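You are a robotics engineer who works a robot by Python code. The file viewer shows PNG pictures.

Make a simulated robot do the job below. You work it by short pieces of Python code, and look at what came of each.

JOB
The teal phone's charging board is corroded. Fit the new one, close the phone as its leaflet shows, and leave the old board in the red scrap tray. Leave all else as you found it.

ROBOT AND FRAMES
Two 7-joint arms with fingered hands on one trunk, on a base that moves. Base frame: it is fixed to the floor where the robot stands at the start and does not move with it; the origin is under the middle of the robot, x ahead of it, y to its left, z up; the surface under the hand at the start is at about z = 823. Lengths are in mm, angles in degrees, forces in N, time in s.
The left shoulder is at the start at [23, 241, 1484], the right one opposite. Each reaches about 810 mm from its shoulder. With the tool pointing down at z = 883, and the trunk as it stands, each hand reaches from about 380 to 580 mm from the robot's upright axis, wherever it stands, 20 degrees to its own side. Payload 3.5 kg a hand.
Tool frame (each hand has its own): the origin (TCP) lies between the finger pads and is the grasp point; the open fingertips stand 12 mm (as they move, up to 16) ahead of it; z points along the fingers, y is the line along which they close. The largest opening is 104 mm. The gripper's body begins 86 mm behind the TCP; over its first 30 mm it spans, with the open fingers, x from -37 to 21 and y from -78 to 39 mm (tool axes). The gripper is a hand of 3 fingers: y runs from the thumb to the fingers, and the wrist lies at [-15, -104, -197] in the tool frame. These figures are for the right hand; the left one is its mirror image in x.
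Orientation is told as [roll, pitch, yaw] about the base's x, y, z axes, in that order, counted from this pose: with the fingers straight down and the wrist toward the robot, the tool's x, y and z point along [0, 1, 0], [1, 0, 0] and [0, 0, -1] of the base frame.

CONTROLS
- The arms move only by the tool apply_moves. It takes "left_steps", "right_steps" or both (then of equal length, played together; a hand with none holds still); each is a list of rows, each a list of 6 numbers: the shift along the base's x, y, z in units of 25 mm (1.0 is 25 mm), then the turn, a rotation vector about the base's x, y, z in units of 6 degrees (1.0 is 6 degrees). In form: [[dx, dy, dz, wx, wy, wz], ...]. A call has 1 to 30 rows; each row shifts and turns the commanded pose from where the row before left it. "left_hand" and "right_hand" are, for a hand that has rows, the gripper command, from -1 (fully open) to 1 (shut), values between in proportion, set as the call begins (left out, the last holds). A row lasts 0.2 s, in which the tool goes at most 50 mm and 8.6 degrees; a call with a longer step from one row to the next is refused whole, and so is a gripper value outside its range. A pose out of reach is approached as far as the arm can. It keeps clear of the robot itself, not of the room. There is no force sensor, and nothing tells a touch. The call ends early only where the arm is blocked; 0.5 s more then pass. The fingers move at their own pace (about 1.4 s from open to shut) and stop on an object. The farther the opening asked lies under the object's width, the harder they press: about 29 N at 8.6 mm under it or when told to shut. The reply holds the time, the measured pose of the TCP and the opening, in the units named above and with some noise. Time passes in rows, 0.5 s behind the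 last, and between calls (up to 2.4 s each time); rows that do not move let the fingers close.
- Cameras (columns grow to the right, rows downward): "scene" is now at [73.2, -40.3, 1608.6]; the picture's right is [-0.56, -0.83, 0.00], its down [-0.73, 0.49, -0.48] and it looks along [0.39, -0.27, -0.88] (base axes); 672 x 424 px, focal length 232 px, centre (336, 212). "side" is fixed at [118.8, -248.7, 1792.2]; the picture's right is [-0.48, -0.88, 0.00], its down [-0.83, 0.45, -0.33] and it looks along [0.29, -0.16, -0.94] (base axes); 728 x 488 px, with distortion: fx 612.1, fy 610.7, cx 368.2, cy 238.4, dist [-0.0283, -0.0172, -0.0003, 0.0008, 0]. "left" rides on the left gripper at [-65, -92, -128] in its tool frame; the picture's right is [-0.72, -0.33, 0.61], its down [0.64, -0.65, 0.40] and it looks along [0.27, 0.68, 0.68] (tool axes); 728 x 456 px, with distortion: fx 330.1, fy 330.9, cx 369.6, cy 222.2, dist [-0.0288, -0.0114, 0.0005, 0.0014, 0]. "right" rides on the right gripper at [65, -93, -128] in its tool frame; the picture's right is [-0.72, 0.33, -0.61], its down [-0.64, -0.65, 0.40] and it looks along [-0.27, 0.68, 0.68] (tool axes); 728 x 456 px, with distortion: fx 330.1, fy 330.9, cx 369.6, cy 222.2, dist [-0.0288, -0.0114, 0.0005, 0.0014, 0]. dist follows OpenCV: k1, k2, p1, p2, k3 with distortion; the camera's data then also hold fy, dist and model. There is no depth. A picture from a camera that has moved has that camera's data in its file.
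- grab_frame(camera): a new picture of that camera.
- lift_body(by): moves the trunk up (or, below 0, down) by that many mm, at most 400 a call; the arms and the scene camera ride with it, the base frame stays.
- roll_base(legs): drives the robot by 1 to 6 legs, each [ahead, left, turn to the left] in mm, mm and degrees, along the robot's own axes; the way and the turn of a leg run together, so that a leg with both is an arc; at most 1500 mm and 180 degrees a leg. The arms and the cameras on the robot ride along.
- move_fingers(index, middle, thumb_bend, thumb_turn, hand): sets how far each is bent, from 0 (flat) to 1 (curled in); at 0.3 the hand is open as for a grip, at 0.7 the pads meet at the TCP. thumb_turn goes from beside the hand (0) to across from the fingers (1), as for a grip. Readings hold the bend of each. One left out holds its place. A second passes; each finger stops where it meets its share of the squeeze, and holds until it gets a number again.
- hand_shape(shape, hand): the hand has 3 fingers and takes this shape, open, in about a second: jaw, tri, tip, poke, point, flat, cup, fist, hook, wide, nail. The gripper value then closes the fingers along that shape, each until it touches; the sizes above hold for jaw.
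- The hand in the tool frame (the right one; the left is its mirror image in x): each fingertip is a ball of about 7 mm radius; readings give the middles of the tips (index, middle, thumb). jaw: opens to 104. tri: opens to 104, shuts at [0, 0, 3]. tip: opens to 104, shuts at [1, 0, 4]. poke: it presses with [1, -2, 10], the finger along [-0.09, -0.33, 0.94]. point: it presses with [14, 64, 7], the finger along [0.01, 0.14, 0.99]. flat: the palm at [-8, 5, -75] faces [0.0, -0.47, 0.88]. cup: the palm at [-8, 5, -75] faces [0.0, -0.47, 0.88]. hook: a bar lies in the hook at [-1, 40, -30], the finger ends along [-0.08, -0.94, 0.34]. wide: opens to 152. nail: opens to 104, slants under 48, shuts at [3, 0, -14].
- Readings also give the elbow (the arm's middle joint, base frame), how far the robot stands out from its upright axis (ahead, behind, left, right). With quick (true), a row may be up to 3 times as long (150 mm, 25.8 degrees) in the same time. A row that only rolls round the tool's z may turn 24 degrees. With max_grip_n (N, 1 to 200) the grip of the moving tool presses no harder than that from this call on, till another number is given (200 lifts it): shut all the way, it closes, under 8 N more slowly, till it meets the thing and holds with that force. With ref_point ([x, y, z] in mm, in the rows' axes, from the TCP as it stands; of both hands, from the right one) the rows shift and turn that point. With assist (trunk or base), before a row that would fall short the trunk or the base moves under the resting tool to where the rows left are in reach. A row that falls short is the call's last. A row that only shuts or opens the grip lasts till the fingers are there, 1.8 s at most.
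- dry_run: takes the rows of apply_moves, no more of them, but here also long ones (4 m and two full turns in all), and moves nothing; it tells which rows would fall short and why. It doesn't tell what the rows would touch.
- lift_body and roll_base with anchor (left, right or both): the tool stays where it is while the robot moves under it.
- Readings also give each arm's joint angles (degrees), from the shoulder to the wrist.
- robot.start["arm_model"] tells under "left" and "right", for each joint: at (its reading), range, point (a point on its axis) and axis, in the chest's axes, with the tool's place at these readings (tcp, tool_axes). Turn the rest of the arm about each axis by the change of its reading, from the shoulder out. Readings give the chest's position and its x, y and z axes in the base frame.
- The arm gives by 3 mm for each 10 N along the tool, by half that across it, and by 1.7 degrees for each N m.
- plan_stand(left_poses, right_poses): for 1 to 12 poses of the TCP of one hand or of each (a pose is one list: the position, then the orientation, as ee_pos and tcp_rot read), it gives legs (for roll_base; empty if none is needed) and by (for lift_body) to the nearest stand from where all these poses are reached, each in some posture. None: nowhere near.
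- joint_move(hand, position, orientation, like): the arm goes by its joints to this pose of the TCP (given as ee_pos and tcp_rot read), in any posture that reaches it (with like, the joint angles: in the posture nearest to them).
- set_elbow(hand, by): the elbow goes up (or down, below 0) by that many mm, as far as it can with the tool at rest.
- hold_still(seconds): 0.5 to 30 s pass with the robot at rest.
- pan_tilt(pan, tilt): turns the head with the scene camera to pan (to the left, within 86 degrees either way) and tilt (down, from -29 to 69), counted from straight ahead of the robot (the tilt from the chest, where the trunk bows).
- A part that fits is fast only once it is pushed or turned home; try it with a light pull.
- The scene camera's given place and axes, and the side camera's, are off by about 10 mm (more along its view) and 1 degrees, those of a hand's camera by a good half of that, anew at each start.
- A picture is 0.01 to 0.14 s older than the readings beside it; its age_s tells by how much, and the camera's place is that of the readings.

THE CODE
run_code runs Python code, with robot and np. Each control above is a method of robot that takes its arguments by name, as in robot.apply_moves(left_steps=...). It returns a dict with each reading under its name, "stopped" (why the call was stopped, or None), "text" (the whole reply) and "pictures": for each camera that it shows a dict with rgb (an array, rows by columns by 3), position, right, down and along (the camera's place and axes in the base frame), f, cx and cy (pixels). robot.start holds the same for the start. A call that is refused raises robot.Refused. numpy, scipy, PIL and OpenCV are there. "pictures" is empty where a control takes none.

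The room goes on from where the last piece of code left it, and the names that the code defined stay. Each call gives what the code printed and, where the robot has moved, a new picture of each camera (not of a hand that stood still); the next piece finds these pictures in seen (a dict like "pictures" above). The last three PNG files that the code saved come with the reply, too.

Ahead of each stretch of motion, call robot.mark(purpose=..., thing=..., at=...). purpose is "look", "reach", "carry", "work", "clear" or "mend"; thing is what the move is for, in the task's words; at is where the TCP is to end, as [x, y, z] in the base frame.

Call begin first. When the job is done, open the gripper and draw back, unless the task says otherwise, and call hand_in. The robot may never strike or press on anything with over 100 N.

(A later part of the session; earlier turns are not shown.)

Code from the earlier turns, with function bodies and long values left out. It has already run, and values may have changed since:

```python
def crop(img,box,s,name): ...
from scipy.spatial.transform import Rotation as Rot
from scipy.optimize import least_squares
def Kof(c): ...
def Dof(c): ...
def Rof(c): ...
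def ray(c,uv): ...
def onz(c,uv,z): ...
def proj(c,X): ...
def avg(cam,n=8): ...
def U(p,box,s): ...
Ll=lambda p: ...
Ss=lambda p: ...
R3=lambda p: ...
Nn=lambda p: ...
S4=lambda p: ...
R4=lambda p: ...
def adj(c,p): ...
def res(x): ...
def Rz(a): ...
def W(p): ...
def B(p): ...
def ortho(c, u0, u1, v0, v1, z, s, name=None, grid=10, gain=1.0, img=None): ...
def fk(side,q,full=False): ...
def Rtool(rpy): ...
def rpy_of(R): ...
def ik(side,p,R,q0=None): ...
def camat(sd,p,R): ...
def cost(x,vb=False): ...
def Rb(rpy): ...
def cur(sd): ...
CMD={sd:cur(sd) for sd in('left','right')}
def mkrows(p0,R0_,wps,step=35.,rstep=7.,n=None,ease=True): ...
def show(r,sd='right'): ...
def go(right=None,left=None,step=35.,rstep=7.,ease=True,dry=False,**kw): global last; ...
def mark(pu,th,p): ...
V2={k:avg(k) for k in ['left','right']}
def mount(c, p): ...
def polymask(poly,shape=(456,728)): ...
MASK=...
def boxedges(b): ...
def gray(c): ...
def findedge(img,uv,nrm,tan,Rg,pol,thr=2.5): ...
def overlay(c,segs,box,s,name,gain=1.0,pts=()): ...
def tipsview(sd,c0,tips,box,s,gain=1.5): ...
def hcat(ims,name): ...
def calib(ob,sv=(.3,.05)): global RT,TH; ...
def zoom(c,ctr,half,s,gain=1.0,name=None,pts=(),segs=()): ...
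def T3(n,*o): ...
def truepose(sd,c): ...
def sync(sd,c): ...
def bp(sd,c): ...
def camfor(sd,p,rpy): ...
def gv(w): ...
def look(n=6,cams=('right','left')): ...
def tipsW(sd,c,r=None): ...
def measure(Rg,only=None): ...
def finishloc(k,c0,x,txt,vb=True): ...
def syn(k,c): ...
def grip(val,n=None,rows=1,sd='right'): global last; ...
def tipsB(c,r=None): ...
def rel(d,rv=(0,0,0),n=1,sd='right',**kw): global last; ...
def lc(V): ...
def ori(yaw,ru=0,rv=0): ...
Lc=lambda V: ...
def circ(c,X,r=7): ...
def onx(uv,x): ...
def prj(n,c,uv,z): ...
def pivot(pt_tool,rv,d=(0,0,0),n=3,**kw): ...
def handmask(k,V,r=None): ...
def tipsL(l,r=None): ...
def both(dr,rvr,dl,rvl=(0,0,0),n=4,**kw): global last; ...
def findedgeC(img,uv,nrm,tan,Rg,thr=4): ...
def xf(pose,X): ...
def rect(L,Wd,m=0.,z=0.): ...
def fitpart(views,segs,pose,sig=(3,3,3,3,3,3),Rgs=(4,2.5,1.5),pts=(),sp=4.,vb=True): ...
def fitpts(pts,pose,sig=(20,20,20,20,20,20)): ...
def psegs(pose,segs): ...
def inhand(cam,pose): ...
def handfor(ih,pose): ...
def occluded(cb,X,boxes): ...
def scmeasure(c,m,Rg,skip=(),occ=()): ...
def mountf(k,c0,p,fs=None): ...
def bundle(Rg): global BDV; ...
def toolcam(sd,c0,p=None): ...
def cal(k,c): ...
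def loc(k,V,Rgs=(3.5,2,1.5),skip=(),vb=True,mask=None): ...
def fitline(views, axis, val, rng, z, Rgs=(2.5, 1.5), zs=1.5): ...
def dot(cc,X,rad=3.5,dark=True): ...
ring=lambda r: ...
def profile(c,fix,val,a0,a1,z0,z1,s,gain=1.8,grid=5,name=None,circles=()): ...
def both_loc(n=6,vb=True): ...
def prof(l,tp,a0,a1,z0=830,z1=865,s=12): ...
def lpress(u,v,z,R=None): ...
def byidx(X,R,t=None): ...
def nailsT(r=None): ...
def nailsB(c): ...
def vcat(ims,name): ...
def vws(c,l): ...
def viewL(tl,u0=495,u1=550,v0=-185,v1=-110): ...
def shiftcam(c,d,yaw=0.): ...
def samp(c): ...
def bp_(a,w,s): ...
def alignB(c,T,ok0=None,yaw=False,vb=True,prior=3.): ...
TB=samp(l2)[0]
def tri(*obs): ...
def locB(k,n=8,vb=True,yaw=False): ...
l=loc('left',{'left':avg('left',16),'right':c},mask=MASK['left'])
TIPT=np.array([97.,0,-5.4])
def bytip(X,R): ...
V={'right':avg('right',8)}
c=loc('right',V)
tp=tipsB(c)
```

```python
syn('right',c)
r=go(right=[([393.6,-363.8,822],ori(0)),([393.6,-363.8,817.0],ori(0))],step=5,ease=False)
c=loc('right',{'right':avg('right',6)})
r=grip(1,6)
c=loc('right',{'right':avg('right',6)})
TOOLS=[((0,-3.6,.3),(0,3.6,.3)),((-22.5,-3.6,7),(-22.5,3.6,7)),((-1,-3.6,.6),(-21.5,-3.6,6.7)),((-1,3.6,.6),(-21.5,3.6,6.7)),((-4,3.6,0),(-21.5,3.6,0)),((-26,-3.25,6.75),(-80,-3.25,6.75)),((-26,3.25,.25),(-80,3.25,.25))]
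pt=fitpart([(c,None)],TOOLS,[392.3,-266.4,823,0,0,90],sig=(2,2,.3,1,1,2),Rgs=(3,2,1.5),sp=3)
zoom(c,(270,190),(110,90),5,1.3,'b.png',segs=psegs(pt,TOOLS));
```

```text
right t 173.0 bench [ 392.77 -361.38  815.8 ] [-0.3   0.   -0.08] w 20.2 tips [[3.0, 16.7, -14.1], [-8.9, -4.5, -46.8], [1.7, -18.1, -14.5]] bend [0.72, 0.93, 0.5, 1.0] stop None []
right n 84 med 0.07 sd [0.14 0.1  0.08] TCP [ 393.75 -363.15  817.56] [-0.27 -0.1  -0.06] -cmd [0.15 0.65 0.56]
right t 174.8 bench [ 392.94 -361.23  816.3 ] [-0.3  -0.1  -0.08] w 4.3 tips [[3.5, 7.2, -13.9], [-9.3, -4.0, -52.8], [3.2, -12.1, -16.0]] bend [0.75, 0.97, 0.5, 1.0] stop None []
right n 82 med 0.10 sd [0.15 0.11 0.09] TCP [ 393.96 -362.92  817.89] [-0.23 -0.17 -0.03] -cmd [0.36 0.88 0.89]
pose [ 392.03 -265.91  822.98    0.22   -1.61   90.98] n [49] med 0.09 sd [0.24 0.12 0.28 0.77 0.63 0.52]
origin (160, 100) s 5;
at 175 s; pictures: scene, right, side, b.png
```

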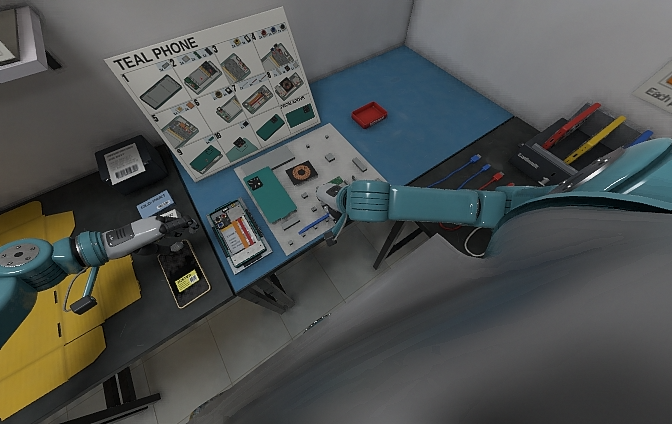

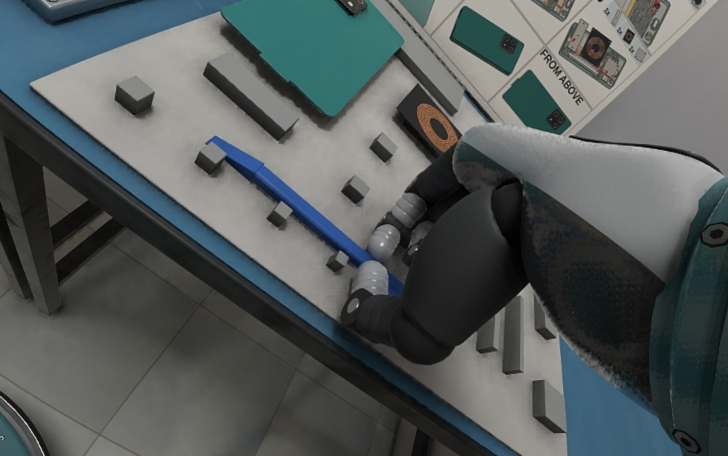

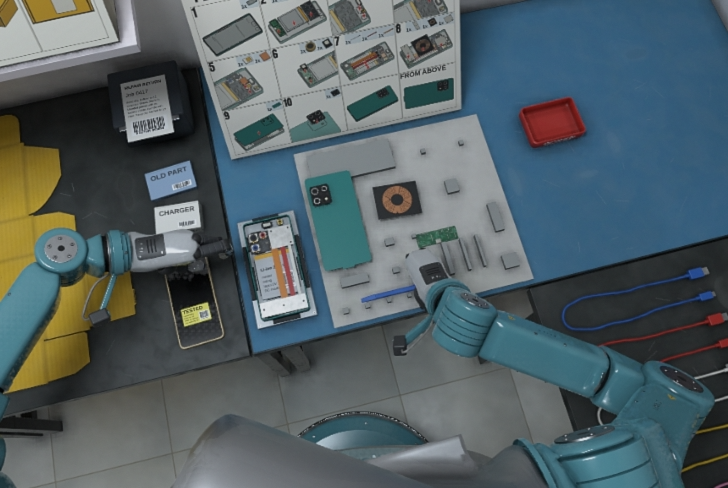

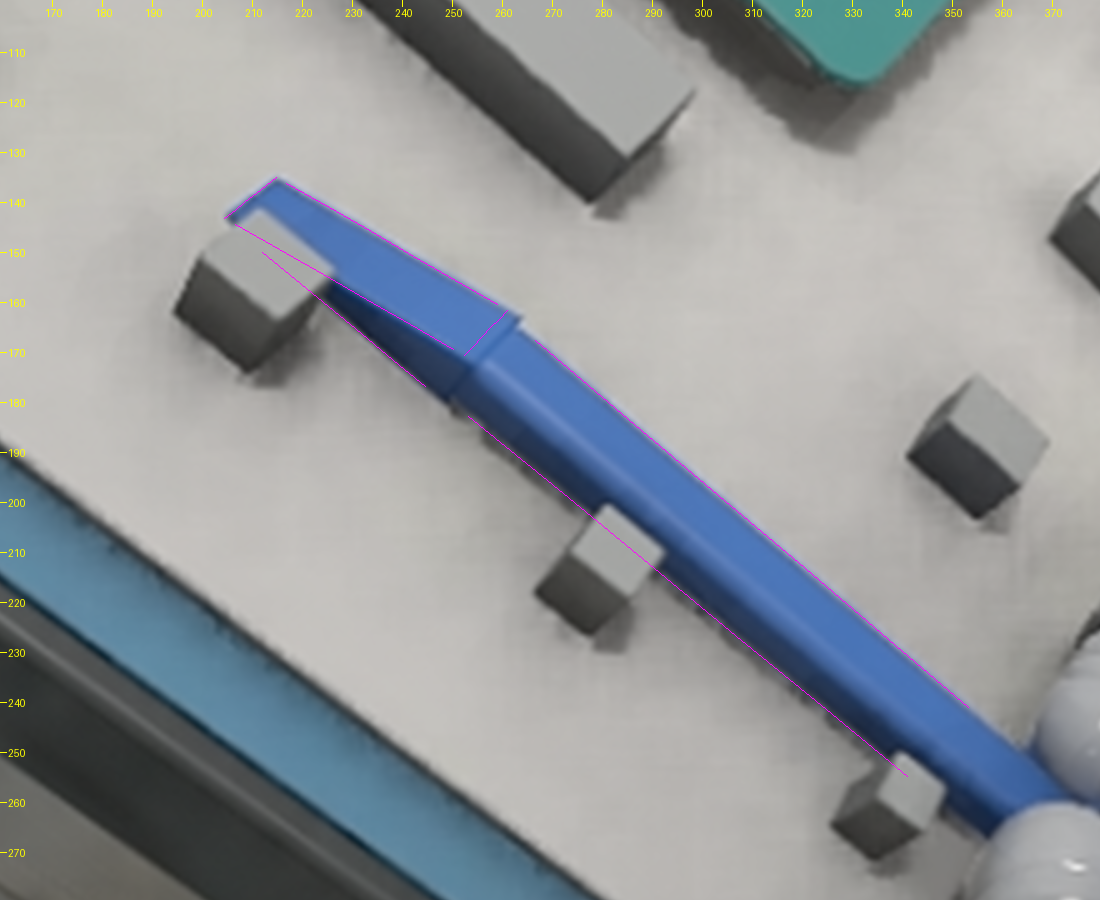

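```python
def ray(cam,uv,z):
    uv=np.array(uv,float); x=np.array([(uv[0]-cam['cx'])/cam['f'],(uv[1]-cam['cy'])/cam.get('fy',cam['f'])])
    X=cam['position']+(cam['along']+x[0]*cam['right']+x[1]*cam['down'])*100
    for _ in range(6): x+=(uv-proj(cam,cam['position']+(cam['along']+x[0]*cam['right']+x[1]*cam['down'])*100))/cam['f']
    d=cam['along']+x[0]*cam['right']+x[1]*cam['down']; return B(cam['position']+d*(z-cam['position'][2])/d[2])
s=avg('side',4)
print([ray(s,uv,845).round(0) for uv in[(155,207),(198,202),(200,228),(157,234)]],ray(s,(284,306),838))
print([ray(V2['right'],uv,840).round(0) for uv in[(272,30),(305,35),(312,80),(280,75)]])
TOOLS=[((0,-3.6,.3),(0,3.6,.3)),((-24,-3.6,7),(-24,3.6,7)),((-1,-3.6,.6),(-23,-3.6,6.7)),((-1,3.6,.6),(-23,3.6,6.7)),((-4,3.6,0),(-23,3.6,0)),((-26,-3.25,6.75),(-80,-3.25,6.75)),((-26,3.25,.25),(-80,3.25,.25))]
TOOLREST=(c['tcp'].copy(),c['Rt'].copy())
IHT=inhand(c,np.array([392.0,-265.9,823,0,0,90.2])); print(IHT[0]); TIPT=IHT[0]
syn('right',c)
pT,RT1=bytip([551,-155,846],ori(90,0,-19))
WPS=[(c['tcp']+[0,0,22],c['Rt']),([470,-350,862],ori(15)),([570,-290,875],ori(45,0,-4)),([632,-200,882],ori(78,0,-14)),(pT,RT1)]
for p,R in WPS: print(np.array(p)+R@TIPT)
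go(right=WPS,dry=True)
```

```text
[array([637.,  45., 845.]), array([629., -27., 845.]), array([582., -23., 845.]), array([588.,  47., 845.])] [ 421.04 -132.    838.  ]
[array([568.,  37., 840.]), array([624.,  51., 840.]), array([607., -37., 840.]), array([557., -42., 840.])]
[96.99 -2.   -5.51]
[ 392.  -265.9  845. ]
[ 442.97 -256.83  867.51]
[ 499.79 -222.83  875.62]
[ 538.21 -181.79  864.3 ]
[ 551. -155.  846.]
16 every row is in reach
right fingertips at the last pose, as now bent (base frame): [[577.0, -303.0, 883.0], [574.0, -313.0, 924.0], [572.0, -321.0, 886.0]]
at 175 s; pictures: scene, side
```

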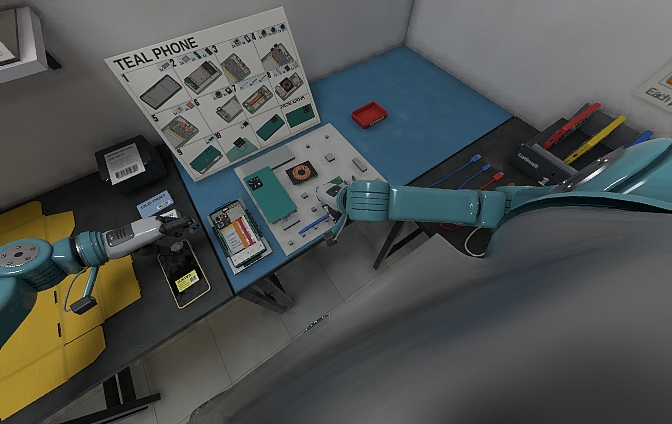

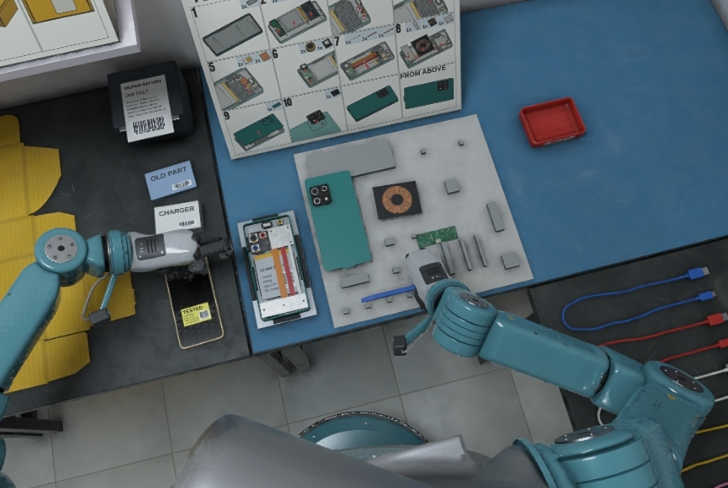

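```python
pT,RT1=bytip([551,-155,849],ori(90,0,-19)); WPS[-1]=(pT,RT1)
mark('carry','pry tool',pT)
pl=B(CMD['left'][0]); RLw=ori(-90,-30,0)
r=go(right=WPS,left=[(pl+[30,0,0],RLw)],step=30,rstep=6.5)
def toolfit(vb=True,useB=True,guess=None):
    global c,l,pt,IHT,TIPT
    V={k:avg(k,8) for k in('right','left')}
    c=loc('right',V,vb=vb,mask=MASK['right']); l=loc('left',V,vb=vb,mask=MASK['left'])
    if useB:
        try: c=alignB(c,TB,vb=vb,prior=1.5); l=alignB(l,TB,vb=vb,prior=1.)
        except Exception as e: print(e)
    g=np.r_[c['tcp']+c['Rt']@IHT[0],np.degrees(Rot.from_matrix(c['Rt']@IHT[1]).as_rotvec())] if guess is None else guess
    return g
g=toolfit(); print(g)
zoom(c,g[:3]+[15,0,0],(70,55),7,1.3,'a.png',segs=psegs(g,TOOLS)); zoom(l,g[:3]+[10,0,0],(70,55),7,1.5,'b.png',segs=psegs(g,TOOLS));
```

```text
right t 178.7 bench [ 641.82 -152.03  876.4 ] [-18.7   -0.1   90.22] w 3.8 tips [[3.5, 7.2, -13.9], [-8.9, -3.3, -59.0], [3.0, -10.9, -14.7]] bend [0.75, 1.0, 0.5, 1.0] stop None []
left t 178.7 bench [530.49 -58.49 870.1 ] [  0.1  -29.9  -89.98] w 35.8 tips [[-2.5, 25.1, -14.0], [9.6, -4.9, -47.4], [-1.5, -26.6, -15.0]] bend [0.67, 0.93, 0.48, 1.0] stop None []
right n 22 med 0.05 sd [0.28 0.17 0.36] TCP [ 641.98 -151.65  876.64] [-18.78   0.01  90.34] -cmd [-2.53  1.35  1.27]
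left n 95 med 0.12 sd [0.33 0.18 0.4 ] TCP [530.17 -58.77 869.92] [  0.11 -29.92 -89.92] -cmd [ 0.17 -0.77 -2.08]
batt fit d [ 0.27  0.69  0.29 -0.  ] rms 0.15 used 0.10
batt fit d [ 0.08  1.12 -0.08 -0.  ] rms 0.37 used 0.92
[ 548.65 -153.51  850.92   28.92   -0.26 -177.12]
origin (162, 112) s 7; origin (293, 208) s 7;
at 179 s; pictures: scene, right, left, side, a.png, b.png
```

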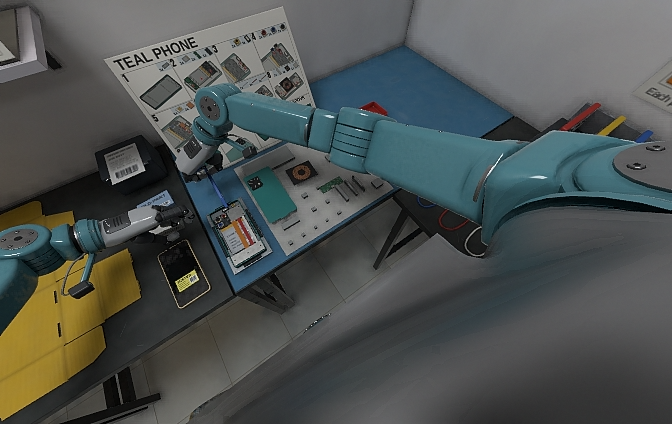

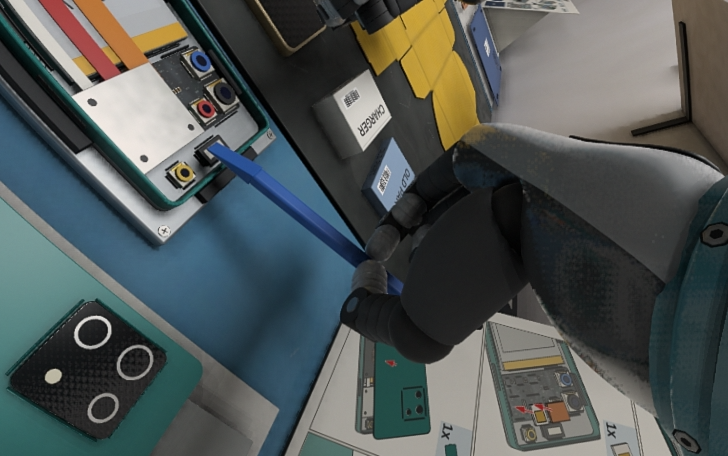

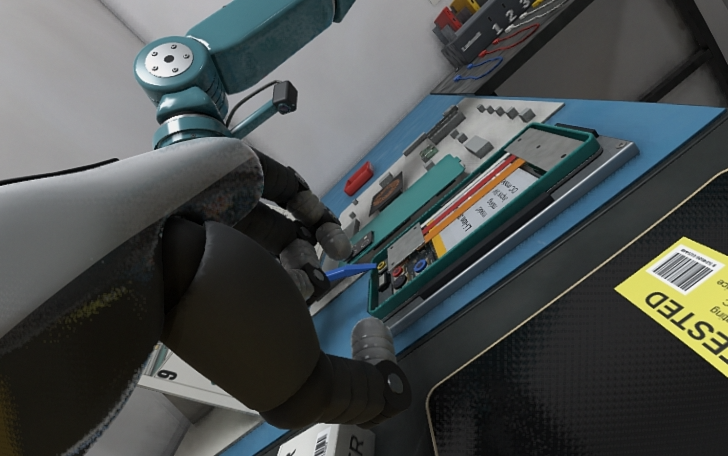

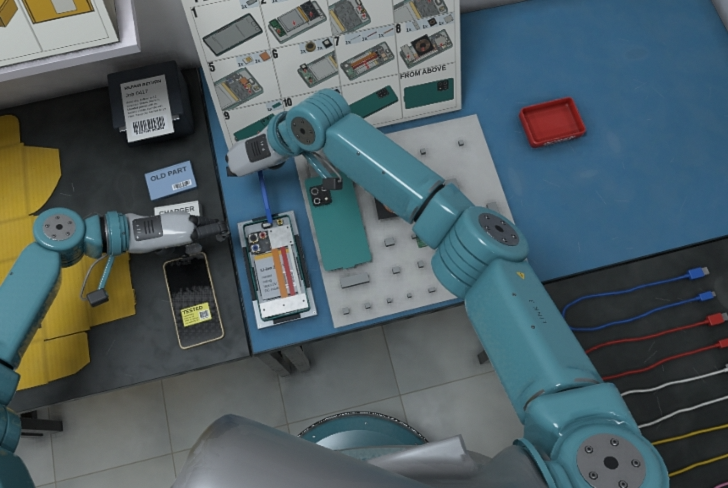

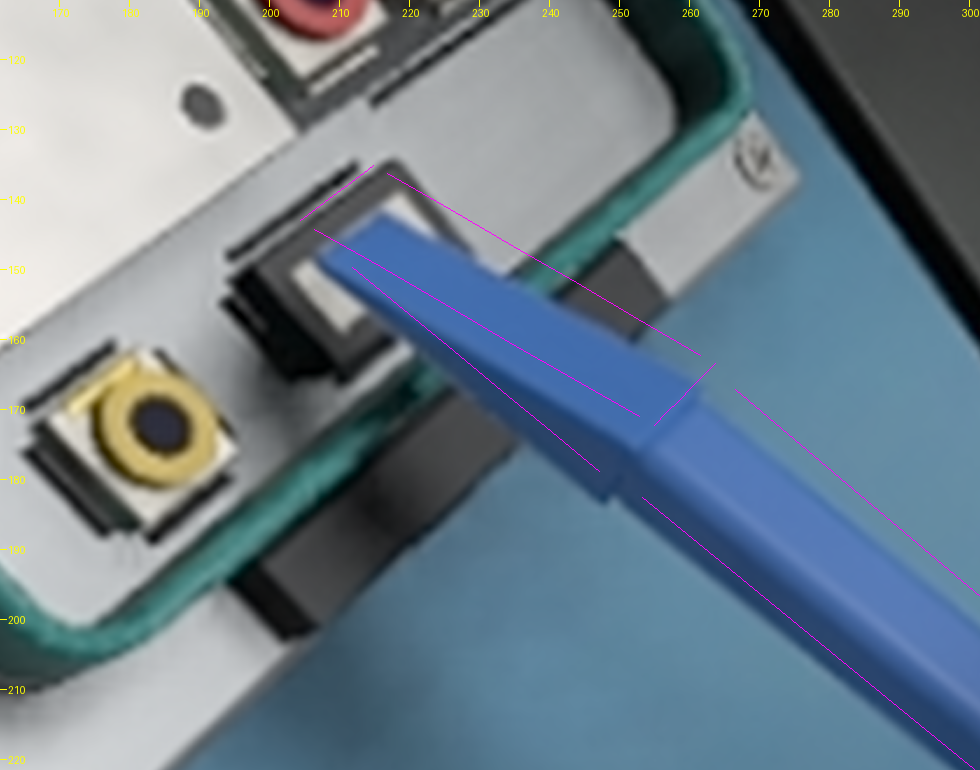

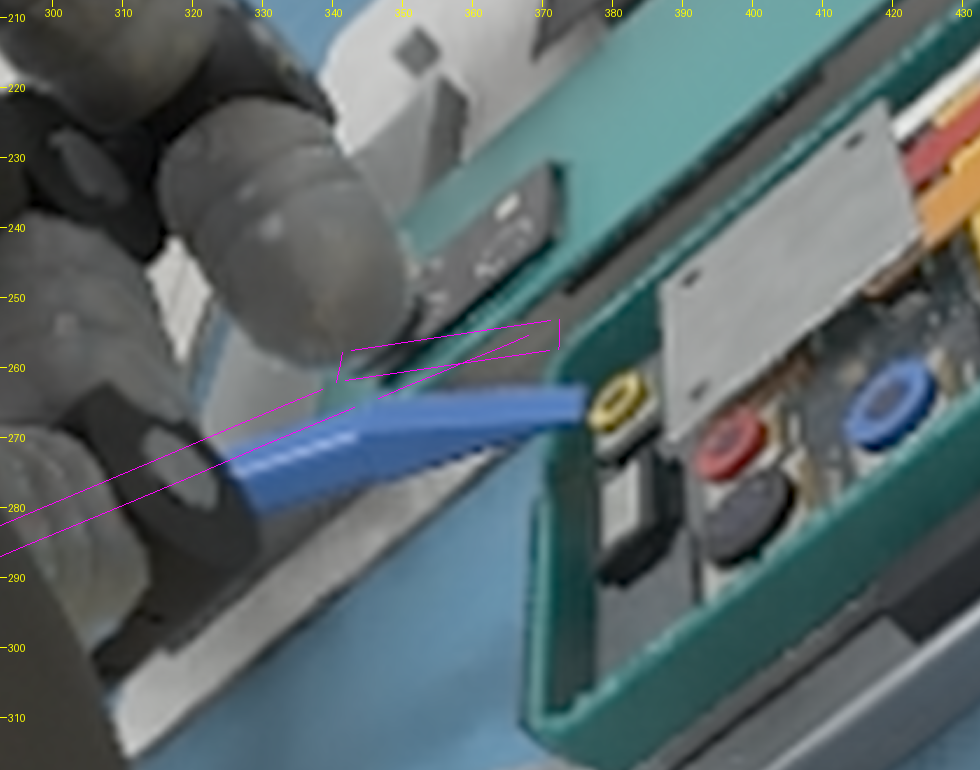

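```python
def toolfit(vb=True):
    global c,l
    V={k:avg(k,8) for k in('right','left')}
    c=loc('right',V,vb=vb,mask=MASK['right']); l=loc('left',V,vb=vb,mask=MASK['left'])
    return np.r_[c['tcp']+c['Rt']@IHT[0],np.degrees(Rot.from_matrix(c['Rt']@IHT[1]).as_rotvec())]
g=toolfit()
def tri2(uvr,uvl): return tri((c,ray(c,uvr,838)),(l,ray(l,uvl,838)))
print('dot',tri2((190.4,126.8),(392.3,263.5)),'corner',tri2((204.3,130.3),(388.3,270.3)),'tip',tri2((216,142),(376,267.8)),tri2((206.5,148.3),(376,262.5)))
def tinfo(p):
    R=Rot.from_rotvec(np.radians(p[3:])).as_matrix(); x=R[:,0]
    print('tip',p[:3],'incl %.1f yaw %.1f roll %.1f'%(-np.degrees(np.arcsin(x[2])),np.degrees(np.arctan2(-x[1],-x[0])),np.degrees(np.arcsin(R[2,1]))),'underside at wall %.1f'%(p[2]+(559.8-p[0])*x[2]/x[0]))
pts=[(c,[[0,-3.6,.3],[0,3.6,.3],[-24,-3.6,7],[-24,3.6,7]],np.array([[216,142],[206.5,148.3],[261.5,166.5],[252.5,175]])),(l,[[0,-3.6,.3],[0,3.6,.3]],np.array([[376,267.8],[376,262.5]]))]
TOOLL=[((-1,3.6,.6),(-23,3.6,6.7)),((-4,-3.6,0),(-23,-3.6,0)),((-26,3.25,6.75),(-38,3.25,6.75)),((-26,-3.25,.25),(-38,-3.25,.25))]
def fittool(g,pts=(),Rgs=(2.5,1.5),sig=(3,3,5,5,5,5)):
    pose=np.array(g,float); p0=pose.copy()
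    if pts: pose=least_squares(lambda x:np.r_[np.concatenate([((proj(cm,W(xf(x,X)))-uv)/.5).ravel() for cm,X,uv in pts]),(x-p0)/10],pose).x; p0=pose.copy()
    for Rg in Rgs:
        ob=[]
        for cm,segs in((c,TOOLS),(l,TOOLL+TOOLS[:1])):
            X=[];uv=[];nr=[]
            for a,e in segs:
                a,e=np.array(a,float),np.array(e,float); L=np.linalg.norm(e-a)
                for t in np.linspace(.1,.9,max(3,int(L/3)+1)):
                    x=a+(e-a)*t; q=proj(cm,W(xf(pose,[x,x+(e-a)/L*.5])))
                    if not(5<q[0,0]<722 and 5<q[0,1]<450) or MASK['right' if cm is c else 'left'][int(q[0,1]),int(q[0,0])] and cm is l: continue
                    tan=(q[1]-q[0])/np.linalg.norm(q[1]-q[0]); n_=np.array([-tan[1],tan[0]]); f=findedgeC(cm['blu'],q[0],n_,tan,Rg,thr=5)
                    if f: X.append(x); uv.append(q[0]+n_*f[0]); nr.append(n_)
            if X: ob.append((cm,np.array(X),np.array(uv),np.array(nr)))
        def f(x):
            r=np.concatenate([((proj(cm,W(xf(x,X)))-uv)*nr).sum(1)/.35 for cm,X,uv,nr in ob])
            return np.r_[np.sign(r)*np.sqrt(np.log1p(r*r/2)*2),(x-p0)/sig]
        s=least_squares(f,pose); pose=s.x
    print('n',[len(o[1]) for o in ob],'med %.2f'%(np.median(np.abs(s.fun[:-6]))*.35),end=' '); tinfo(pose); return pose
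for k in(c,l): k['blu']=k['fl']
pt=fittool(g,pts); IHT=inhand(c,pt); print(IHT[0])
hcat([zoom(c,pt[:3]+[10,0,0],(50,50),6,1.3,segs=psegs(pt,TOOLS)),zoom(l,pt[:3]+[8,0,0],(50,50),6,1.5,segs=psegs(pt,TOOLL+TOOLS[:1]))],'a.png');
```

```text
right n 22 med 0.05 sd [0.28 0.17 0.35] TCP [ 641.98 -151.65  876.64] [-18.78   0.01  90.33] -cmd [-2.53  1.35  1.28]
left n 95 med 0.12 sd [0.33 0.18 0.4 ] TCP [530.16 -58.77 869.91] [  0.11 -29.92 -89.92] -cmd [ 0.16 -0.77 -2.09]
dot (array([ 539.91, -148.34,  838.06]), [0.05, 0.05]) corner (array([ 544.4 , -143.36,  838.  ]), [0.03, 0.03]) tip (array([ 551.22, -147.31,  844.3 ]), [0.03, 0.03]) (array([ 550.79, -154.3 ,  844.93]), [0.11, 0.11])
n [64, 14] med 0.14 tip [ 550.65 -151.13  844.85] incl 20.8 yaw -0.7 roll -3.2 underside at wall 848.3
[96.69  1.06  0.69]
origin (175, 112) s 6; origin (319, 221) s 6;
at 179 s; pictures: a.png
```

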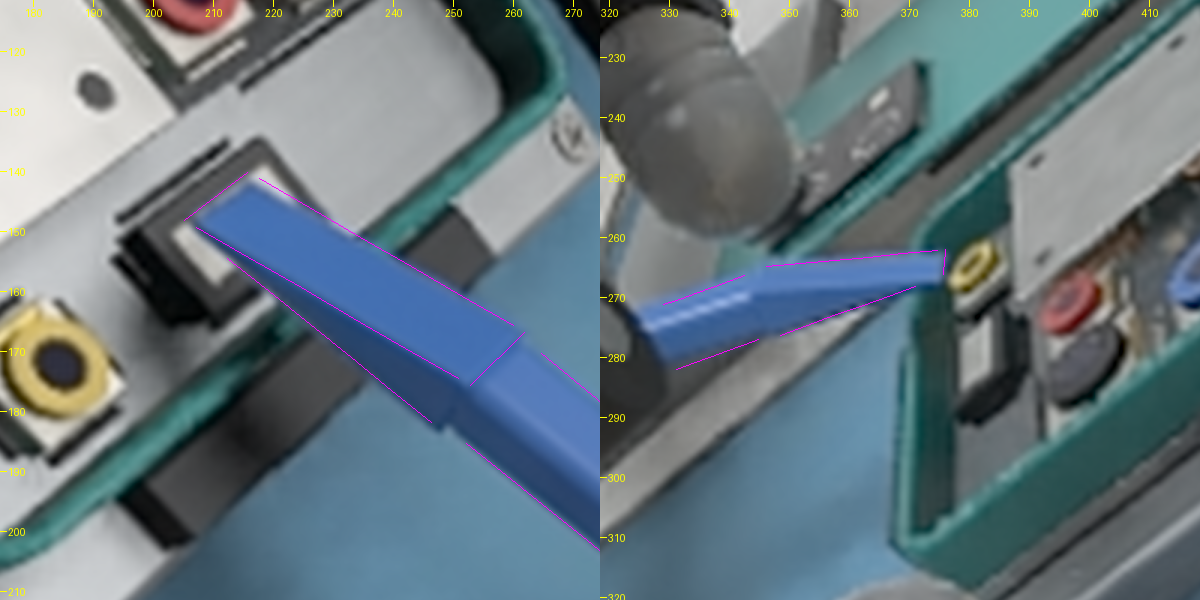

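```python
hcat([ortho(c,525,575,-188,-128,840.5,11,None,gain=1.2,grid=5),ortho(l,525,575,-188,-128,840.5,11,None,gain=1.5,grid=5)],'a.png')
print(B(c['position']),B(l['position']))
```

```text
[ 542.08 -255.13  980.47] [463.96  75.09 933.06]
at 179 s; pictures: a.png
```

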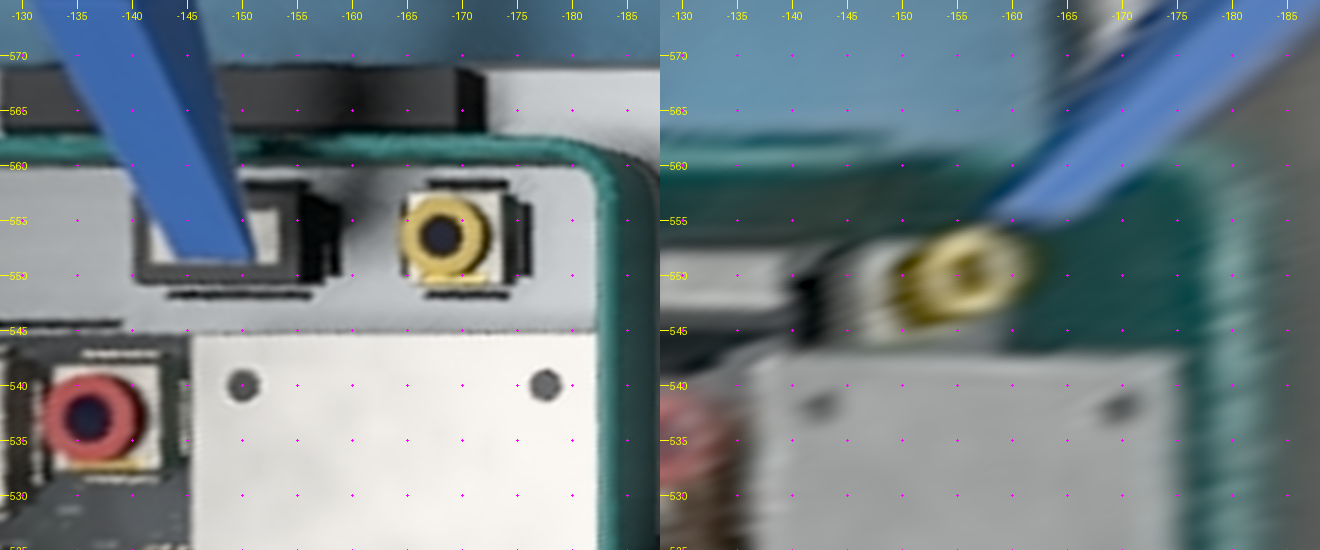

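```python
syn('right',c)
TIPT=c['Rt'].T@(np.array([551.0,-150.8,844.3])-c['tcp']); print(TIPT)
RT1=Rot.from_rotvec(np.radians([2.5,2.0,0])).as_matrix()@c['Rt']
IHT=(TIPT,IHT[1])
mark('work','shield',bytip([542,-155,834],RT1)[0])
r=go(right=[bytip([548.5,-154.5,840],RT1),bytip([547.3,-155,836.0],RT1)],step=5,ease=False)
g=toolfit(); print(g[:3])
hcat([zoom(c,g[:3]+[3,0,0],(45,45),7,1.3,segs=psegs(g,TOOLS[:1])),zoom(l,g[:3]+[3,0,0],(45,45),7,1.5,segs=psegs(g,TOOLS[:1]))],'a.png');
```

```text
[96.54  1.39  1.33]
right t 179.6 bench [ 639.67 -158.39  865.5 ] [-17.    -2.1   90.22] w 3.6 tips [[3.9, 8.0, -13.6], [-8.9, -3.3, -59.0], [2.3, -11.3, -15.2]] bend [0.75, 1.0, 0.5, 1.0] stop None []
right n 22 med 0.07 sd [0.23 0.16 0.32] TCP [ 640.18 -157.65  866.38] [-17.02  -2.16  90.21] -cmd [ 0.83 -0.46  1.3 ]
left n 96 med 0.11 sd [0.33 0.17 0.42] TCP [530.02 -58.33 869.7 ] [  0.1  -29.9  -89.91] -cmd [ 0.02 -0.33 -2.3 ]
[ 548.25 -155.48  836.92]
origin (170, 106) s 7; origin (337, 223) s 7;
at 180 s; pictures: scene, right, side, a.png
```

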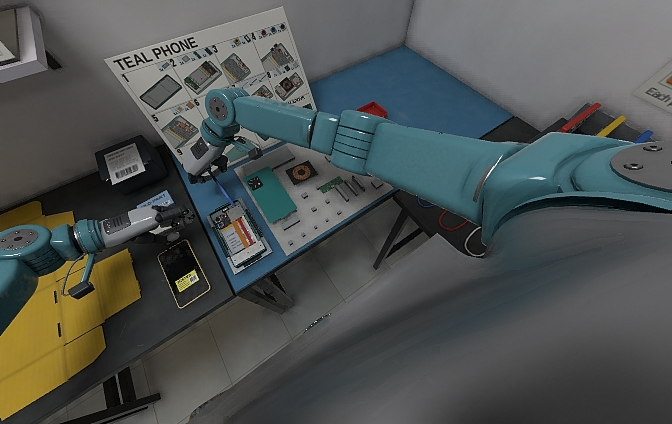

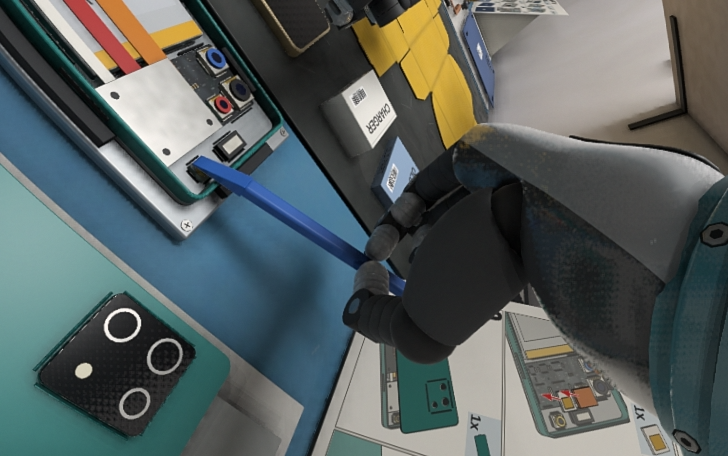

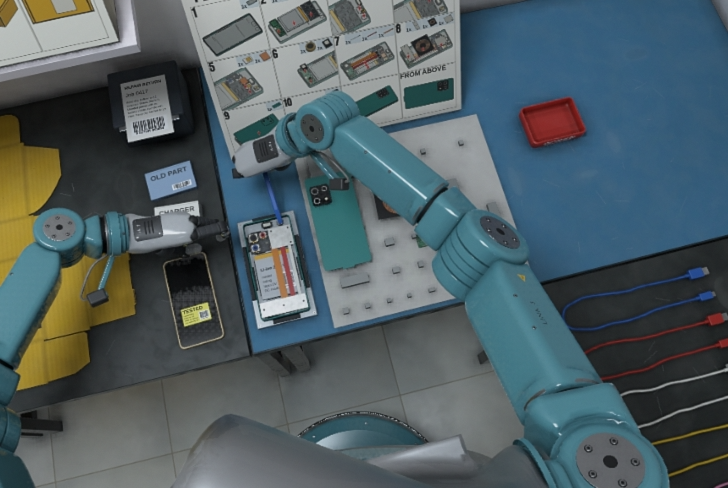

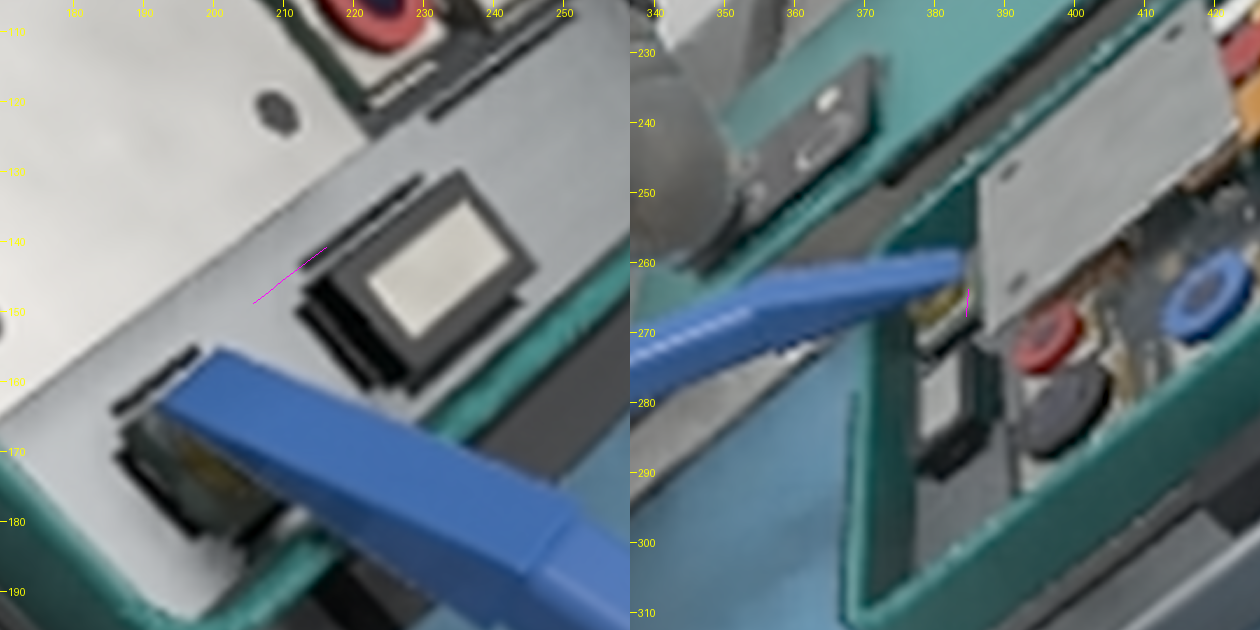

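```python
a,b=tri2((200.8,155.3),(384,262.8)),tri2((191.5,163.3),(383.5,258.2)); print(a,b)
s1,s2=tri2((252,178.8),(353.5,266.3)),tri2((242,187.5),(353.5,261.8)); print(s1,s2)
tip=(a[0]+b[0])/2; pin=(tipsB(c)[0]+tipsB(c)[2])/2; print(tip,pin)
```

```text
(array([ 549.26, -163.05,  836.42]), [0.22, 0.22]) (array([ 549.31, -170.1 ,  837.03]), [0.05, 0.05])
(array([ 569.22, -162.03,  851.48]), [0.23, 0.23]) (array([ 569.12, -169.54,  851.79]), [0.66, 0.66])
[ 549.29 -166.58  836.72] [ 633.01 -159.81  879.17]
at 180 s; pictures: none, as the robot has not moved
```

```python
TIPT=c['Rt'].T@(tip-c['tcp']); IHT=(TIPT,IHT[1]); print(TIPT)
r=rel(np.array([-.929,-.075,-.362])*7.8+[0,0,-.5],n=3)
g=toolfit(); print(g[:3])
def tv(g): hcat([zoom(c,g[:3]+[5,0,0],(45,45),7,1.3,pts=[g[:3]]),zoom(l,g[:3]+[3,0,0],(45,45),7,1.5,pts=[g[:3]])],'a.png')
tv(g)
```

```text
[95.53 -9.71  1.41]
right t 180.7 bench [ 632.46 -159.68  860.5 ] [-16.7   -2.4   90.12] w 3.6 tips [[3.9, 8.0, -13.6], [-8.9, -3.3, -59.0], [0.7, -10.4, -15.0]] bend [0.75, 1.0, 0.5, 1.0] stop None []
right n 26 med 0.13 sd [0.22 0.16 0.32] TCP [ 633.22 -159.23  862.5 ] [-16.84  -2.32  90.17] -cmd [ 1.12 -1.46  0.74]
left n 97 med 0.11 sd [0.34 0.17 0.42] TCP [530.05 -58.39 869.66] [  0.1  -29.91 -89.9 ] -cmd [ 0.05 -0.39 -2.34]
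[ 542.22 -168.02  833.11]
origin (160, 123) s 7; origin (345, 214) s 7;
at 181 s; pictures: scene, right, side, a.png
```

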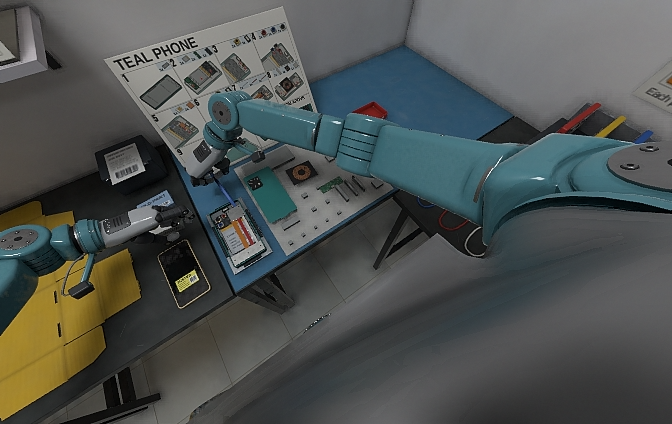

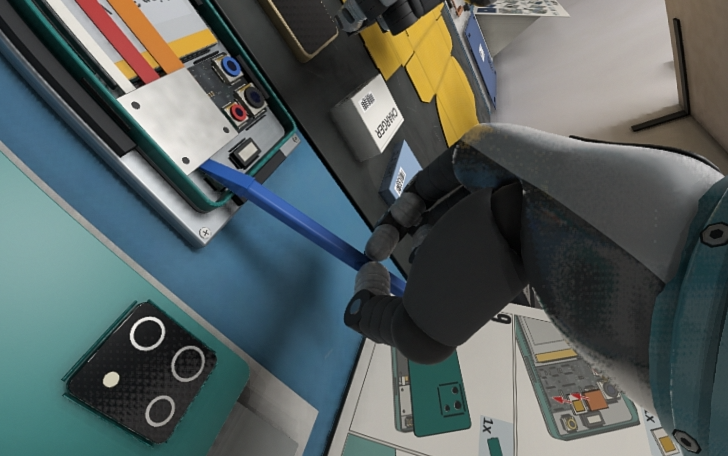

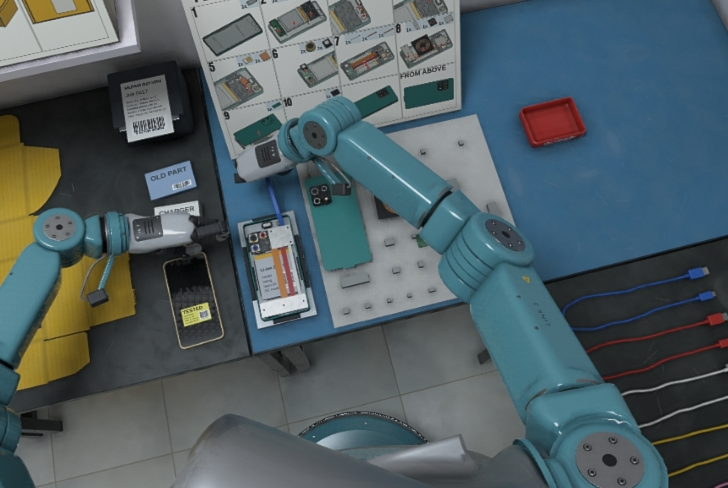

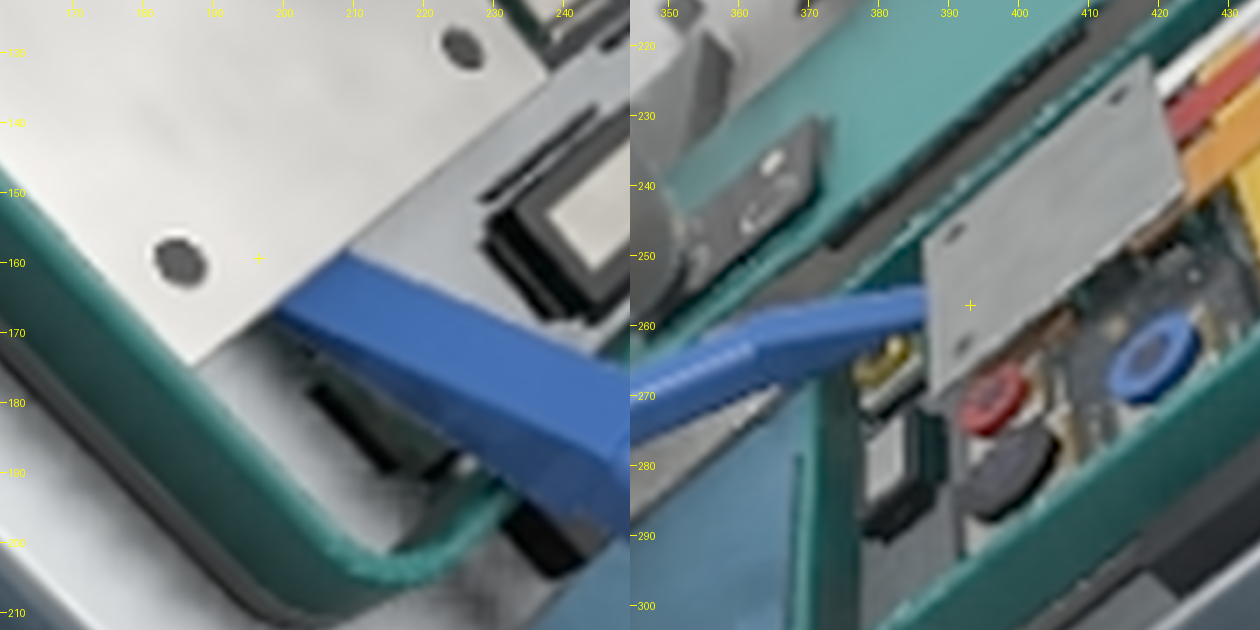

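```python
piv=c['Rt'].T@(np.array([560,-166,840.6])-c['tcp'])
r=pivot(piv,(0,9,0),d=(-.6,0,0),n=5)
g=toolfit(); print(g[:3]); 
hcat([zoom(c,[530,-160,838],(80,80),4,1.3),zoom(l,[530,-160,838],(53,53),6,1.5)],'a.png');
```

```text
right t 182.2 bench [ 635.66 -159.66  848.5 ] [-8.   -2.2  89.62] w 2.7 tips [[5.2, 7.2, -13.1], [-8.9, -3.3, -59.0], [2.6, -11.5, -15.1]] bend [0.75, 1.0, 0.5, 1.0] stop None []
right n 30 med 0.07 sd [0.2  0.15 0.25] TCP [ 636.19 -158.9   849.36] [-8.04 -2.12 89.62] -cmd [ 2.17 -1.13 -0.67]
left n 94 med 0.14 sd [0.35 0.18 0.42] TCP [530.32 -58.42 869.89] [  0.09 -29.88 -89.92] -cmd [ 0.32 -0.42 -2.11]
[ 541.74 -167.44  834.26]
origin (110, 47) s 4; origin (348, 195) s 6;
at 182 s; pictures: scene, right, side, a.png
```

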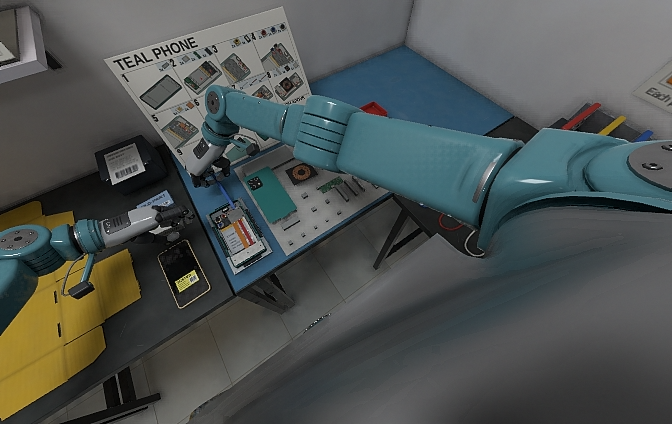

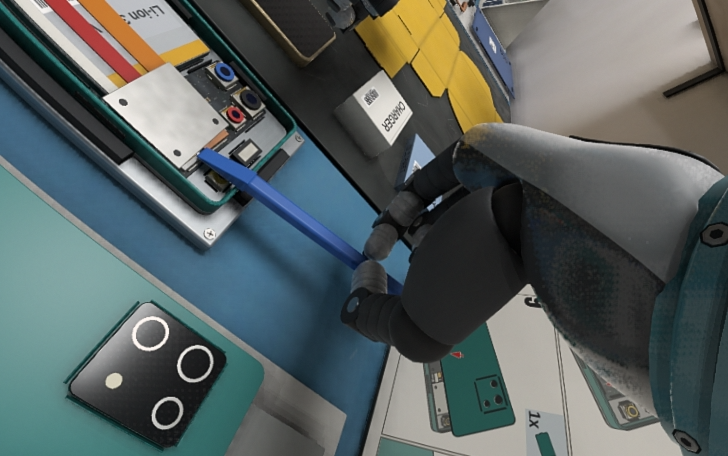

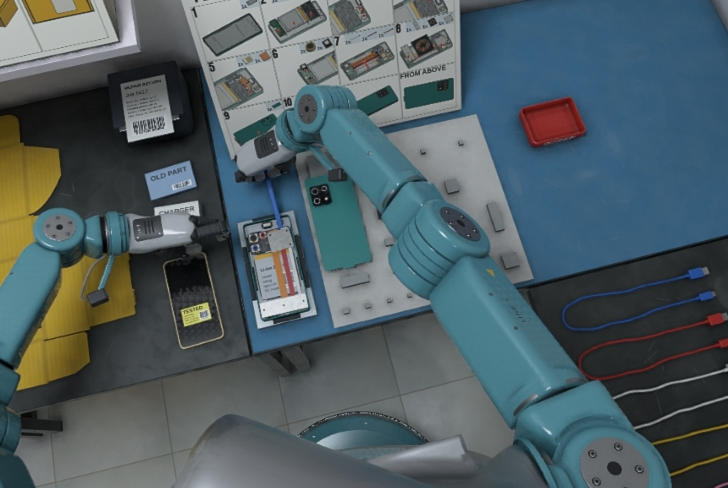

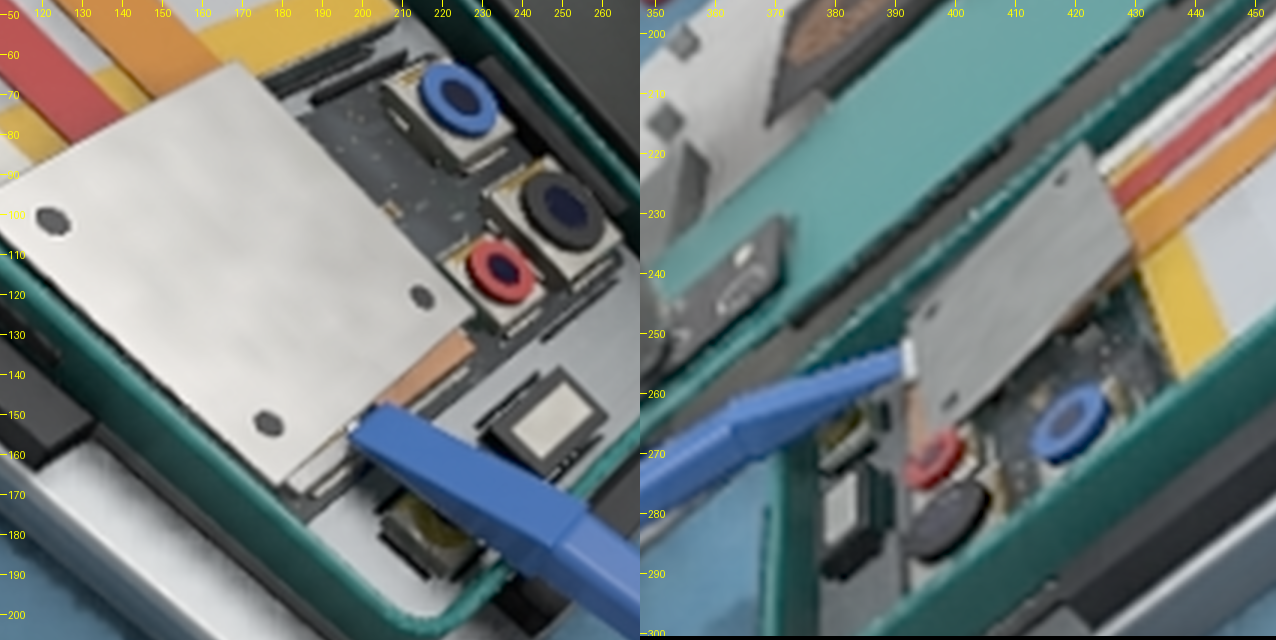

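```python
SHD=rect(35.8,37.8,2.)
ps=fitpart([(c,None),(l,None)],SHD,[520,-161,837.9,0,0,3],sig=(4,3,1.5,3,3,5),Rgs=(7,4,2,1.5))
print(xf(ps,[[17.9,18.9,0],[17.9,-18.9,0],[-17.9,18.9,0],[-17.9,-18.9,0]]))
print(tri2((205.3,147.3),(391.8,256.5)),tri2((196.5,155),(391.3,252)))
hcat([ortho(c,490,560,-188,-120,837.9,9,None,gain=1.1,grid=5),zoom(l,[530,-160,838],(45,45),7,1.5,segs=psegs(ps,SHD))],'a.png');
```

```text
pose [ 521.56 -160.17  837.57   -0.22    4.49    2.84] n [34, 30] med 0.21 sd [0.04 0.06 0.06 0.15 0.25 0.17]
[[ 538.45 -140.41  836.13]
 [ 540.32 -178.17  836.2 ]
 [ 502.8  -142.18  838.93]
 [ 504.68 -179.93  839.  ]]
(array([ 540.54, -161.45,  837.16]), [0.16, 0.16]) (array([ 540.59, -168.34,  837.67]), [0.15, 0.15])
origin (356, 203) s 7;
at 182 s; pictures: a.png
```

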